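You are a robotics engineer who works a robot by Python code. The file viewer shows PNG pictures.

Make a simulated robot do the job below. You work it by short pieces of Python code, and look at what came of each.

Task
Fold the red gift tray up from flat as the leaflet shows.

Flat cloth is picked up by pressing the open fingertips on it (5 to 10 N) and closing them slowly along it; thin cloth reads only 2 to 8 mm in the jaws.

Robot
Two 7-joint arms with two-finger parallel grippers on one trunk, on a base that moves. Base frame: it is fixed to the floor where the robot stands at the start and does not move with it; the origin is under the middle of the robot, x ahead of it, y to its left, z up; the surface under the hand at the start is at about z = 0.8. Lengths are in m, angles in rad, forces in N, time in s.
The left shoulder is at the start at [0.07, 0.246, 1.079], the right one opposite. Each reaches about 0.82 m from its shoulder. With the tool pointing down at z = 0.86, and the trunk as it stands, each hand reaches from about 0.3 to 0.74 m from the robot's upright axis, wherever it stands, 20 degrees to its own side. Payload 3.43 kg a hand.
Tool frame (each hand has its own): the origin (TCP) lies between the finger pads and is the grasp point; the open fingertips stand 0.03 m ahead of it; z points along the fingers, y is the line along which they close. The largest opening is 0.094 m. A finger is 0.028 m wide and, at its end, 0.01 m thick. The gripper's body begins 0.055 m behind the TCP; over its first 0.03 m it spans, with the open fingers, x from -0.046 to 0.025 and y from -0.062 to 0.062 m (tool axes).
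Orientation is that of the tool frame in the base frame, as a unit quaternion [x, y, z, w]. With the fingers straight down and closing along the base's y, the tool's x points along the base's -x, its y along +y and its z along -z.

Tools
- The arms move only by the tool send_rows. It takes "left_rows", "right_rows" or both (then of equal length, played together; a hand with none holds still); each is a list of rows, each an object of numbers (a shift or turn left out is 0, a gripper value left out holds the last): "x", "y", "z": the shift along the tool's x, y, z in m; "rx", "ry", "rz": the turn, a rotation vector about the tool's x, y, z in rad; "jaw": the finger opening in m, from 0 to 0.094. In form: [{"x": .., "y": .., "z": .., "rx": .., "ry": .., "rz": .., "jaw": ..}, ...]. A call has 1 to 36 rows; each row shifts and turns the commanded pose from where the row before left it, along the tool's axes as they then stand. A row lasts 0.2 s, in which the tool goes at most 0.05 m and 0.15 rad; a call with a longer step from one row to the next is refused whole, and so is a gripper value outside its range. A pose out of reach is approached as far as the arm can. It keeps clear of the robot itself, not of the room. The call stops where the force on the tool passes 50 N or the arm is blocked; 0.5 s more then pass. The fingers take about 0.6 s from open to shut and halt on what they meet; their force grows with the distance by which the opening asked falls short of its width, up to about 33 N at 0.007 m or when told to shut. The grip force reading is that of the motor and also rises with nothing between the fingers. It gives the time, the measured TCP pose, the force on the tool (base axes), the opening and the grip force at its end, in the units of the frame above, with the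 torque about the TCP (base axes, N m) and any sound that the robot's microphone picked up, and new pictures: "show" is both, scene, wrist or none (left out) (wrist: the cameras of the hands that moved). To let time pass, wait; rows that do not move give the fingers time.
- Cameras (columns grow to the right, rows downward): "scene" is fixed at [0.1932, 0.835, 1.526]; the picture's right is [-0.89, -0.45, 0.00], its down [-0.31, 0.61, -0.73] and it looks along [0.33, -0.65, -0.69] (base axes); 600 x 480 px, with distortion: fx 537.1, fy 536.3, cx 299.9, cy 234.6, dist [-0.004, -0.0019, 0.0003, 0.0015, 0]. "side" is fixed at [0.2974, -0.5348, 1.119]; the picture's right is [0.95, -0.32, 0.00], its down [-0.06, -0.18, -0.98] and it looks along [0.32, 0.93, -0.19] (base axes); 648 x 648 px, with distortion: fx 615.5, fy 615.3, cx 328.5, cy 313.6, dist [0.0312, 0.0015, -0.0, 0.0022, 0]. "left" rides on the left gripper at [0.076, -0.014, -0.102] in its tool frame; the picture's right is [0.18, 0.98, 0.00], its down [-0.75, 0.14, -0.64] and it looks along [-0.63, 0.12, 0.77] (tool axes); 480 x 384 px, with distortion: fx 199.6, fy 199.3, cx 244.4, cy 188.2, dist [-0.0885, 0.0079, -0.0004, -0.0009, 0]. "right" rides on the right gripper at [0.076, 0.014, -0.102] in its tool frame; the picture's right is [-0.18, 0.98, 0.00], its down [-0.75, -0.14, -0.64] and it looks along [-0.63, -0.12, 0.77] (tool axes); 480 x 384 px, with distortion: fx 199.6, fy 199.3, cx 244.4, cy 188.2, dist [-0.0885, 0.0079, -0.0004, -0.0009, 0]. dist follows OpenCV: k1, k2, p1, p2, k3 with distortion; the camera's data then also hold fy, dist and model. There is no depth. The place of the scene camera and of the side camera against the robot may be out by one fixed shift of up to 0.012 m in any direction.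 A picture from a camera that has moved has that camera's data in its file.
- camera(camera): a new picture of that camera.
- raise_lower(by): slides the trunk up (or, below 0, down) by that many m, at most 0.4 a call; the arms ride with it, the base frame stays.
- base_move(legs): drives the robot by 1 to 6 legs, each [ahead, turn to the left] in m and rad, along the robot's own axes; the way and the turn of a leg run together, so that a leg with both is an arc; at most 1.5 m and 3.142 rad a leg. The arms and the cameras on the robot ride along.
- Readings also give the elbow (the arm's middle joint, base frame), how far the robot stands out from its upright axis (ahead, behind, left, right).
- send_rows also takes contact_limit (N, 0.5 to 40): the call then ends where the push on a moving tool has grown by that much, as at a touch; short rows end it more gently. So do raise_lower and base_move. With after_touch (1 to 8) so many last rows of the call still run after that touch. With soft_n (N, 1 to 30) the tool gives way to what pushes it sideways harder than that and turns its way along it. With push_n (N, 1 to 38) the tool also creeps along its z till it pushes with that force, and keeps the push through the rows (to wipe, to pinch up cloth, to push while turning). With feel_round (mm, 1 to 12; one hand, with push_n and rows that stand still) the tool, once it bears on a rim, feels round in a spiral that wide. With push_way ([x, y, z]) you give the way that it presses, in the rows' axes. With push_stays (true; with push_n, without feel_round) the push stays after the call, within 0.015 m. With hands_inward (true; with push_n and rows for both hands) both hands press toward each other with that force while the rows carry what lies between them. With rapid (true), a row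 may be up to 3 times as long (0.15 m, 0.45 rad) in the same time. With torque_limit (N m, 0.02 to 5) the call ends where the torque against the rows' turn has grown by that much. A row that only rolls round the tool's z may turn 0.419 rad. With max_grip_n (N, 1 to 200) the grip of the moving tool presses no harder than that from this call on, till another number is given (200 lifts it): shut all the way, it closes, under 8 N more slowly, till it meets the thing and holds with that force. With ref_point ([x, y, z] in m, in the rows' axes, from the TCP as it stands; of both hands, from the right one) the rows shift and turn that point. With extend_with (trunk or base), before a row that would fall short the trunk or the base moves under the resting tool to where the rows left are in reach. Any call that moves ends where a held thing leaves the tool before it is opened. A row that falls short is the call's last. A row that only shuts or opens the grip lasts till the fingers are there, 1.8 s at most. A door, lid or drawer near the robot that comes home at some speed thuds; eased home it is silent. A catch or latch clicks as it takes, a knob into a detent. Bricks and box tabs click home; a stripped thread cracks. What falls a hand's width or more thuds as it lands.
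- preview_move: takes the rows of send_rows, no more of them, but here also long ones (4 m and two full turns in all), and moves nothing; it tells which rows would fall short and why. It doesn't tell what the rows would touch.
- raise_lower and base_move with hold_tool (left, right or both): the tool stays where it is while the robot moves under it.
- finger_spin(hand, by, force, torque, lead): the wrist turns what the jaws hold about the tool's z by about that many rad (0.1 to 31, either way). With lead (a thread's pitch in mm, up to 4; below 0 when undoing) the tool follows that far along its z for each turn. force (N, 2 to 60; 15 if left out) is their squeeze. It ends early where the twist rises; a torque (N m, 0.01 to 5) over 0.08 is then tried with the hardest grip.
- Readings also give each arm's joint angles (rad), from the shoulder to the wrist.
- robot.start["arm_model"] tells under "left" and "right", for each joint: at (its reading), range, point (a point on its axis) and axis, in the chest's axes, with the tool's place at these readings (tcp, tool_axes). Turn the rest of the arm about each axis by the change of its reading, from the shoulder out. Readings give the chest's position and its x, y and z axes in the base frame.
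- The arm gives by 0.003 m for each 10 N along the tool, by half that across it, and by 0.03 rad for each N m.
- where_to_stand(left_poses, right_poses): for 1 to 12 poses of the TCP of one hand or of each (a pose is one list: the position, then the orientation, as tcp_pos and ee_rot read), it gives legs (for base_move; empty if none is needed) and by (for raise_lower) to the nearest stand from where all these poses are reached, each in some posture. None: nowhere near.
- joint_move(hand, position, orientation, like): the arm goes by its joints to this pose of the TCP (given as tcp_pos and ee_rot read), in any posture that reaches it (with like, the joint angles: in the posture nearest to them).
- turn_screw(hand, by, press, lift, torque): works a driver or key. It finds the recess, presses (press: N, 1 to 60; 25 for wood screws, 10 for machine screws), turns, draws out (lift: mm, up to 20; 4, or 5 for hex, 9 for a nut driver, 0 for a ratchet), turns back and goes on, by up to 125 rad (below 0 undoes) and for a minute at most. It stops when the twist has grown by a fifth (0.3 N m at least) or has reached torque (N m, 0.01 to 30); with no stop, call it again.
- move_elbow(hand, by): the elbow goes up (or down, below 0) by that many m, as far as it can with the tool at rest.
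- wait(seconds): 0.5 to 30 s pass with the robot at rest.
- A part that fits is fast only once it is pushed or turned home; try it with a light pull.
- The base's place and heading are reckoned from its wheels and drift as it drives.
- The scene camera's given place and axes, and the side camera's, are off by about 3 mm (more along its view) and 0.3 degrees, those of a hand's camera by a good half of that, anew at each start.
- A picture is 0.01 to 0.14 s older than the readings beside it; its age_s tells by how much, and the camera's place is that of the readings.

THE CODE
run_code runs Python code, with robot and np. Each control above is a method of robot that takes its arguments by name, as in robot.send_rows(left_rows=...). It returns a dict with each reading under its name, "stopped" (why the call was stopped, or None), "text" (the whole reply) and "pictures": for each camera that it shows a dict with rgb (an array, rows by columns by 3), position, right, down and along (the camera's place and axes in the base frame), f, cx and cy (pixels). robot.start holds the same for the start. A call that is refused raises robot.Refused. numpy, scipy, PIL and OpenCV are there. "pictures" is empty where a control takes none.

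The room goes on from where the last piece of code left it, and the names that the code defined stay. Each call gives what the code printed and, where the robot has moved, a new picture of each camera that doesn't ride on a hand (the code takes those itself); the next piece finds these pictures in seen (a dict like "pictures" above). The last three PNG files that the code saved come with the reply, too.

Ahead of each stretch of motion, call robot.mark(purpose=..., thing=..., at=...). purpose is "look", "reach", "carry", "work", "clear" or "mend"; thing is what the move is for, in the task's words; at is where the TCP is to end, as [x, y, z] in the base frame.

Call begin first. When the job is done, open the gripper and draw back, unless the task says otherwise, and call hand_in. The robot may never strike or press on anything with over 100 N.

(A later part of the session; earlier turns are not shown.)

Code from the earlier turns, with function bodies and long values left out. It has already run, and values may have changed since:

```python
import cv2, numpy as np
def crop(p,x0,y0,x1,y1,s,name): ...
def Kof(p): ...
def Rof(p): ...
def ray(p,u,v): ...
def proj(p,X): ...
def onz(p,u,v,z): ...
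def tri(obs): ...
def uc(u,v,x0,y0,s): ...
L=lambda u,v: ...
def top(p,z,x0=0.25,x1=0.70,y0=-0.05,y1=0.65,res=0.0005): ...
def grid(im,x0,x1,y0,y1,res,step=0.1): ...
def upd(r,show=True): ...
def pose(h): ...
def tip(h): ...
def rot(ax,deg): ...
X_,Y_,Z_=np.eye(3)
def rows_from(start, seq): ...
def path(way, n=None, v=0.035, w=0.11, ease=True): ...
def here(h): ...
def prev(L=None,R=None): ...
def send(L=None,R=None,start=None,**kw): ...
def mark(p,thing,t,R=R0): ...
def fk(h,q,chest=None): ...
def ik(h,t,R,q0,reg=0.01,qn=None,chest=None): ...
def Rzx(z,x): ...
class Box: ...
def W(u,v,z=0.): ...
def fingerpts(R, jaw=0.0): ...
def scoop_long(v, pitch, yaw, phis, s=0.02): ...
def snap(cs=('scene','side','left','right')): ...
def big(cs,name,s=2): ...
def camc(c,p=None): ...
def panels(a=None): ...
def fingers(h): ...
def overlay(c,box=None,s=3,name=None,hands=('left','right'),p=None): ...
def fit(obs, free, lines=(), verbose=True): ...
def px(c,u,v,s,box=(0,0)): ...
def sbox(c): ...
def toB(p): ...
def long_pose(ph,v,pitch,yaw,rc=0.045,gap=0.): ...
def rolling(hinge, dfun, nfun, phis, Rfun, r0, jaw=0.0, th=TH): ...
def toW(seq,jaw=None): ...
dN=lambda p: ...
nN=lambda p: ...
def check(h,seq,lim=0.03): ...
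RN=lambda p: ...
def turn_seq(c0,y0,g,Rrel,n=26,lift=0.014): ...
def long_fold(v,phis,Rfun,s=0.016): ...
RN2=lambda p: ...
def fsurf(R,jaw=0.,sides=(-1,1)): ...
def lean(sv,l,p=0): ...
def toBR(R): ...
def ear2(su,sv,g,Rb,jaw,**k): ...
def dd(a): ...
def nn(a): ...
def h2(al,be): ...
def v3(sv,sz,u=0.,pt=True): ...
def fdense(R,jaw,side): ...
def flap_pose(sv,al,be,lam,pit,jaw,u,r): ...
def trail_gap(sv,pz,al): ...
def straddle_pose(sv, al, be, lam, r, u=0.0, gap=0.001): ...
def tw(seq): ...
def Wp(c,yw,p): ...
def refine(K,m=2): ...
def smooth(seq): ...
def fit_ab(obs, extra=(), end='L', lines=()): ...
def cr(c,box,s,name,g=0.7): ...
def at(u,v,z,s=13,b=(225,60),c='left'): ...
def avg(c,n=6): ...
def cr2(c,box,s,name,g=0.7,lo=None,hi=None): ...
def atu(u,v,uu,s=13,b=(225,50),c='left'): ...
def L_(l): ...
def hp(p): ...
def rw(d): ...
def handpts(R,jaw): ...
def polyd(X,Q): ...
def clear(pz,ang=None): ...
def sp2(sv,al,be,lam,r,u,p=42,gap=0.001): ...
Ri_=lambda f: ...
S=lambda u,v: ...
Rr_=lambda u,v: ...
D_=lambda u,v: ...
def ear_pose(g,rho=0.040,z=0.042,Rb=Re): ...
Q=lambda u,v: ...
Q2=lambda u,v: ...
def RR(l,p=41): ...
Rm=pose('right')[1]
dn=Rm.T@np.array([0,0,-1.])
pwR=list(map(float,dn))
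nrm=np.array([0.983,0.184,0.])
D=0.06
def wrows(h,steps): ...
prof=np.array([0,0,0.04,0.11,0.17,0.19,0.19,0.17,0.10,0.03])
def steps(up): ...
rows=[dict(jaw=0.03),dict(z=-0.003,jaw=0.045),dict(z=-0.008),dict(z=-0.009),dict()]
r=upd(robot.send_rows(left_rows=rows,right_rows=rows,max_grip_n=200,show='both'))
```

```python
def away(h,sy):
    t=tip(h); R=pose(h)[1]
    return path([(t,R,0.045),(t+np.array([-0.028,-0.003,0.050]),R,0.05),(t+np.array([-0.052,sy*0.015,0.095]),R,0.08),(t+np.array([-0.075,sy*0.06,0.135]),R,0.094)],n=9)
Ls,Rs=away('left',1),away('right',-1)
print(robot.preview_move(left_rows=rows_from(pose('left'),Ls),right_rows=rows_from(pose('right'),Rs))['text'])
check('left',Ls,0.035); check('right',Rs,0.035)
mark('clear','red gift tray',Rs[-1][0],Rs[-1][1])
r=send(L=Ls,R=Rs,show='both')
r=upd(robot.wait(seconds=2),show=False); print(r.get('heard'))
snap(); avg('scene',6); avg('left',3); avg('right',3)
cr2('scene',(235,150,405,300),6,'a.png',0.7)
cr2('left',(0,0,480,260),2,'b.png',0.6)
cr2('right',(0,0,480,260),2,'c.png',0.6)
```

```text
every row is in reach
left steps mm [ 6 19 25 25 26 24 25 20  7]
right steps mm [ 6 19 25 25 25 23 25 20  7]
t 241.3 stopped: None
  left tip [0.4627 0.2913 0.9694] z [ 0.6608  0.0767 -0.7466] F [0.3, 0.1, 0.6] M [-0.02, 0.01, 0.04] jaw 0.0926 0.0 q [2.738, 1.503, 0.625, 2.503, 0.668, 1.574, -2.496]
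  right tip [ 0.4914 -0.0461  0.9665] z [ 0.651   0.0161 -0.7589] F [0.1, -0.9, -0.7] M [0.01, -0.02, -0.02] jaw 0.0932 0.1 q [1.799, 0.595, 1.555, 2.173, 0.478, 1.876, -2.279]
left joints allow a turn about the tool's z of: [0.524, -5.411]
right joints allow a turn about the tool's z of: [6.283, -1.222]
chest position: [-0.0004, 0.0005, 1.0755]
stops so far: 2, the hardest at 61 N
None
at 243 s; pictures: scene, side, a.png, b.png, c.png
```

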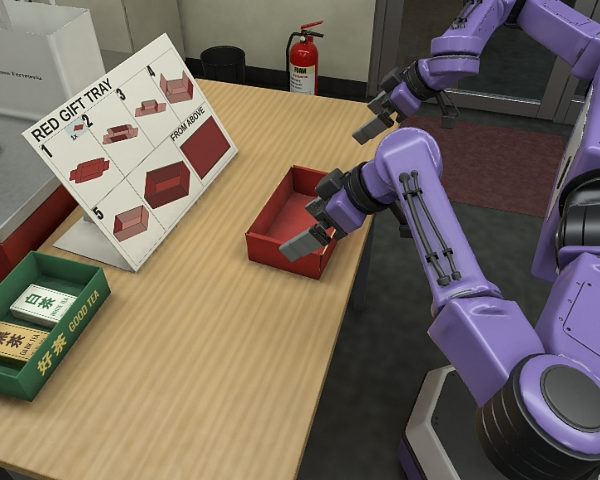

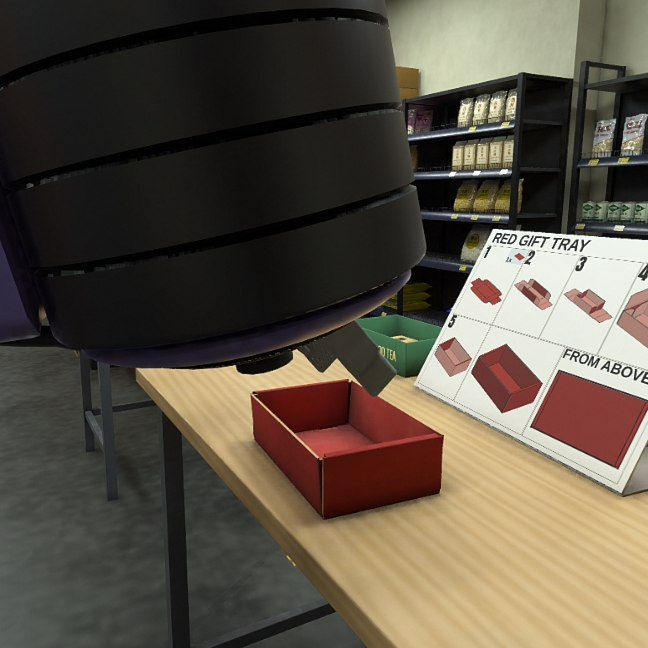

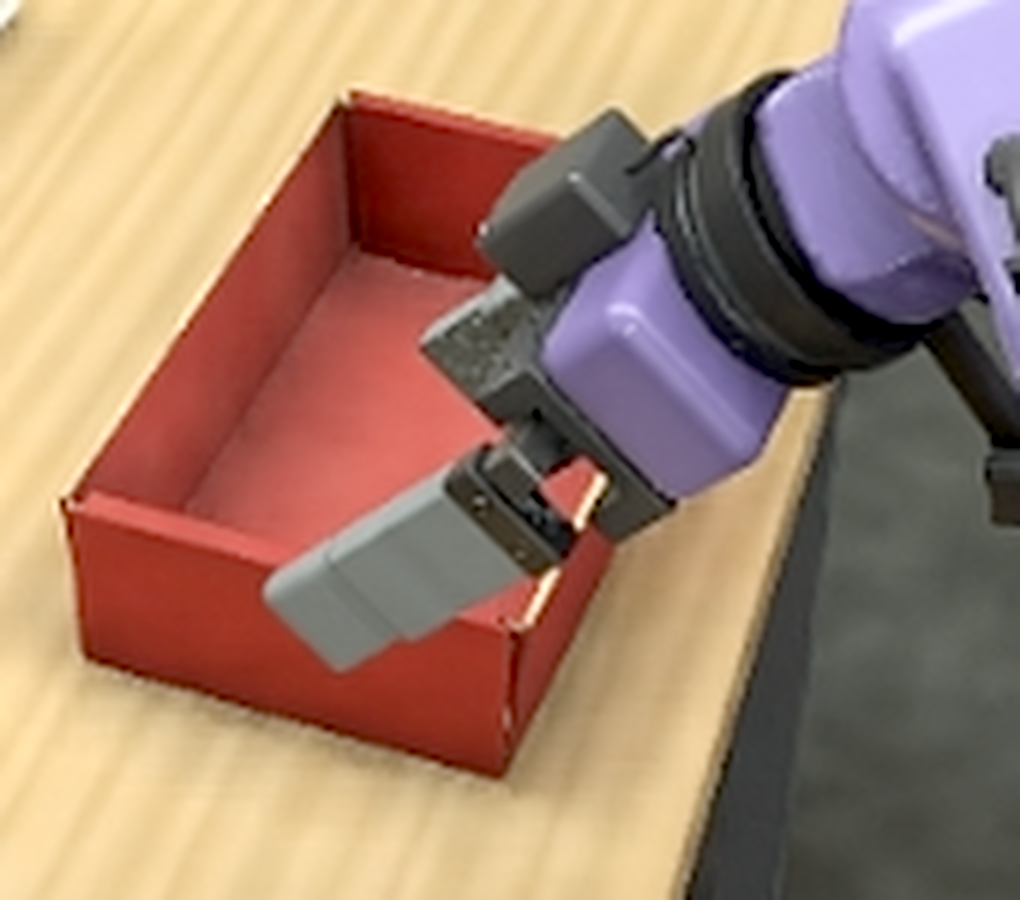

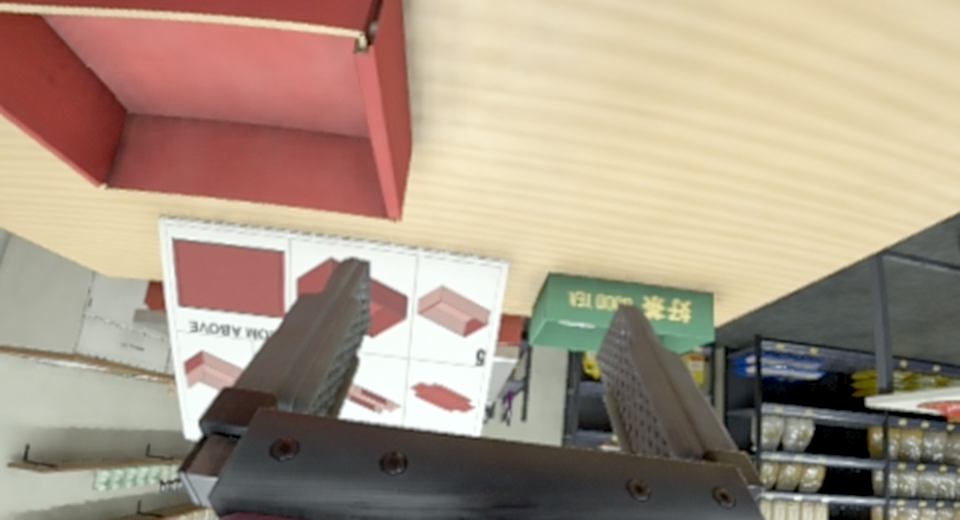

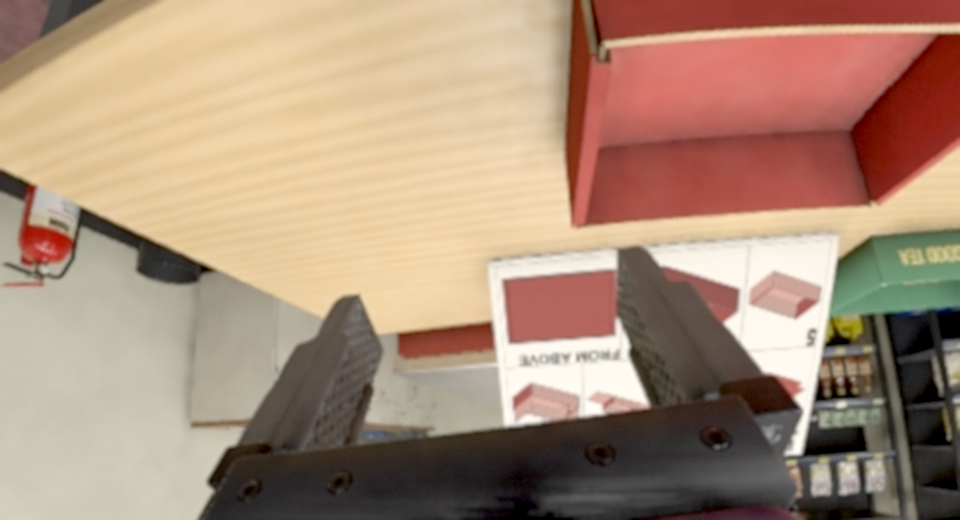

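```python
from PIL import Image
for c in ("scene","side"):
    r = robot.camera(camera=c)
    p = r["pictures"][c]
    im = Image.fromarray(np.asarray(p["rgb"]).astype("uint8"))
    im = im.resize((im.width*2, im.height*2), Image.LANCZOS)
    im.save(f"final_{c}.png")
print(r["text"][:1500])
```

```text
taken
at 243 s; pictures: final_scene.png, final_side.png
```

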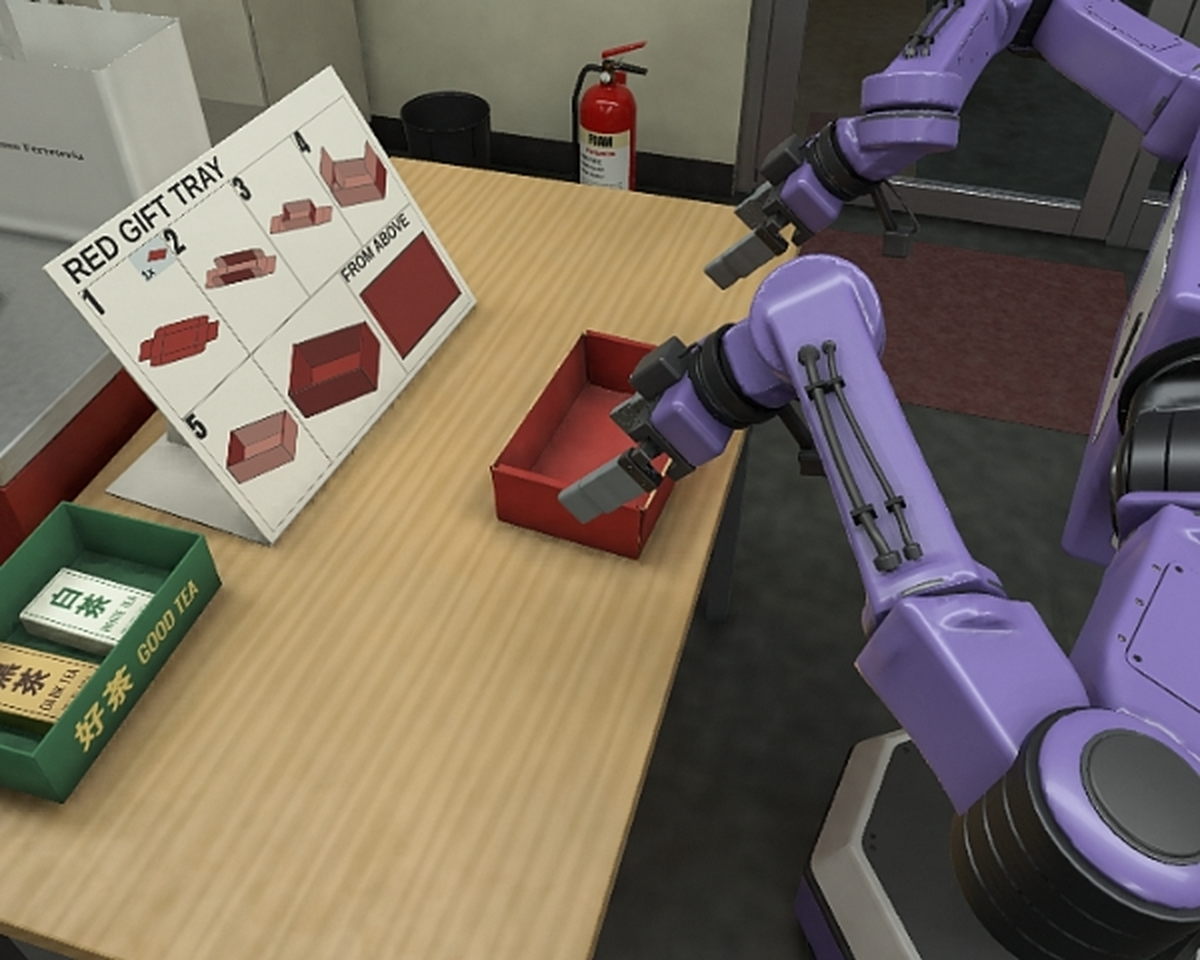

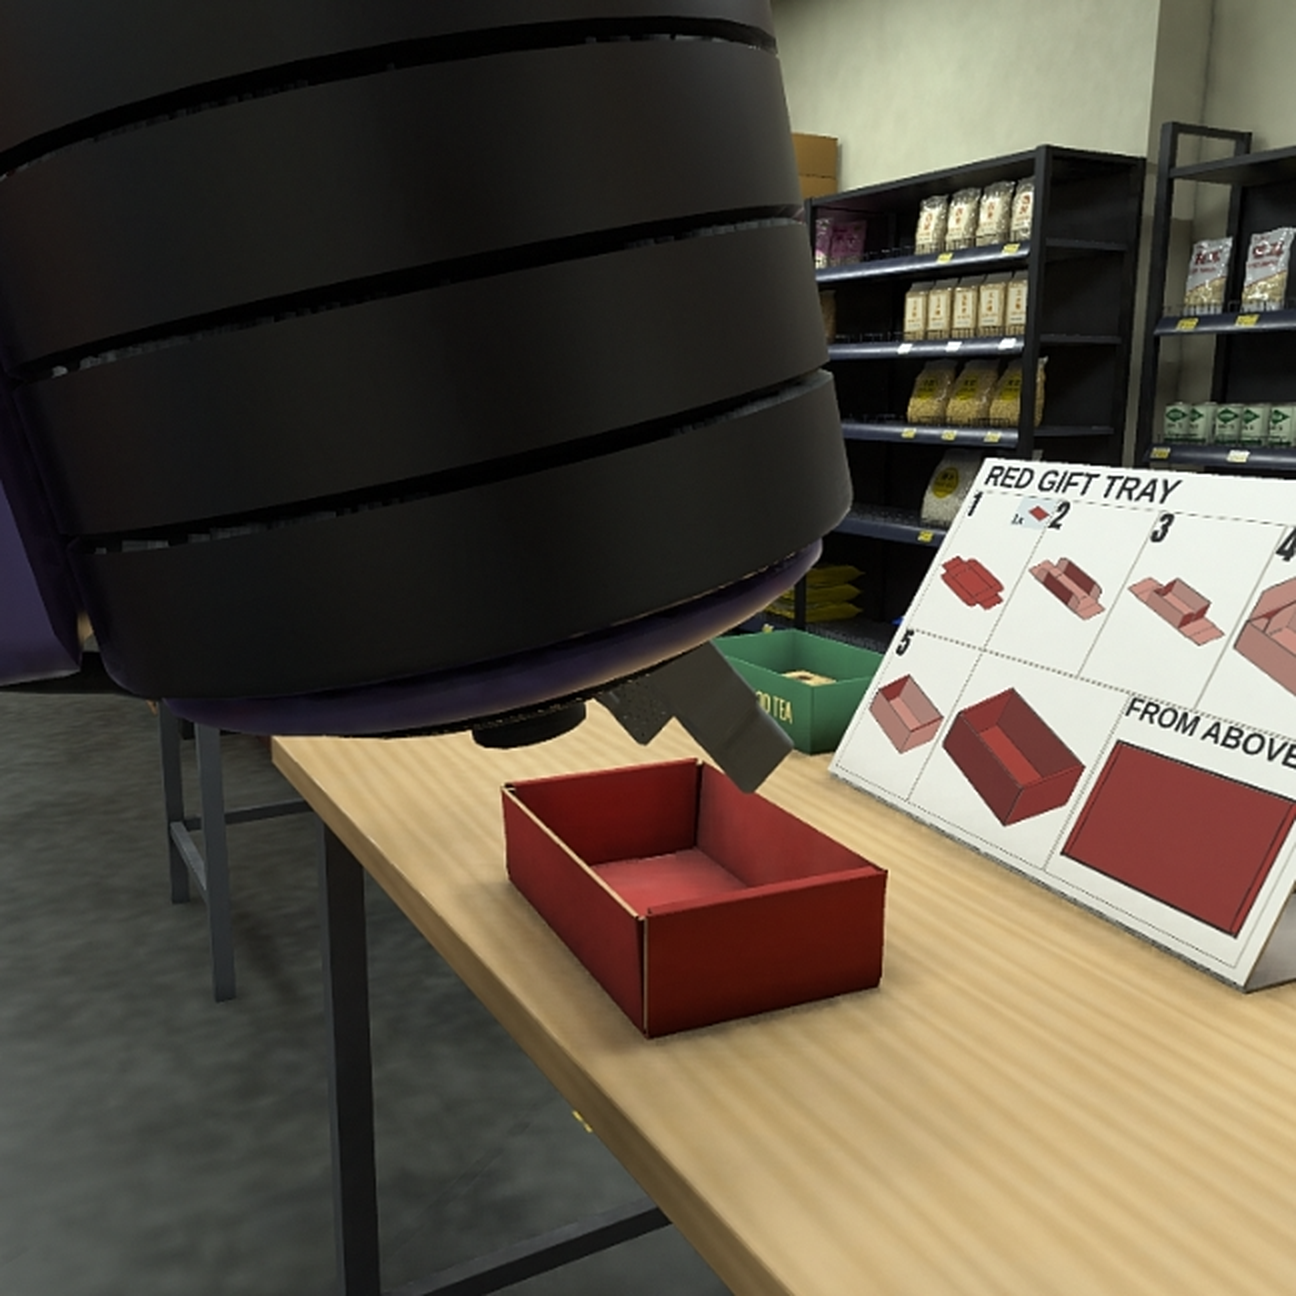

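Request:
hand_in()

```text
Handed in.
```

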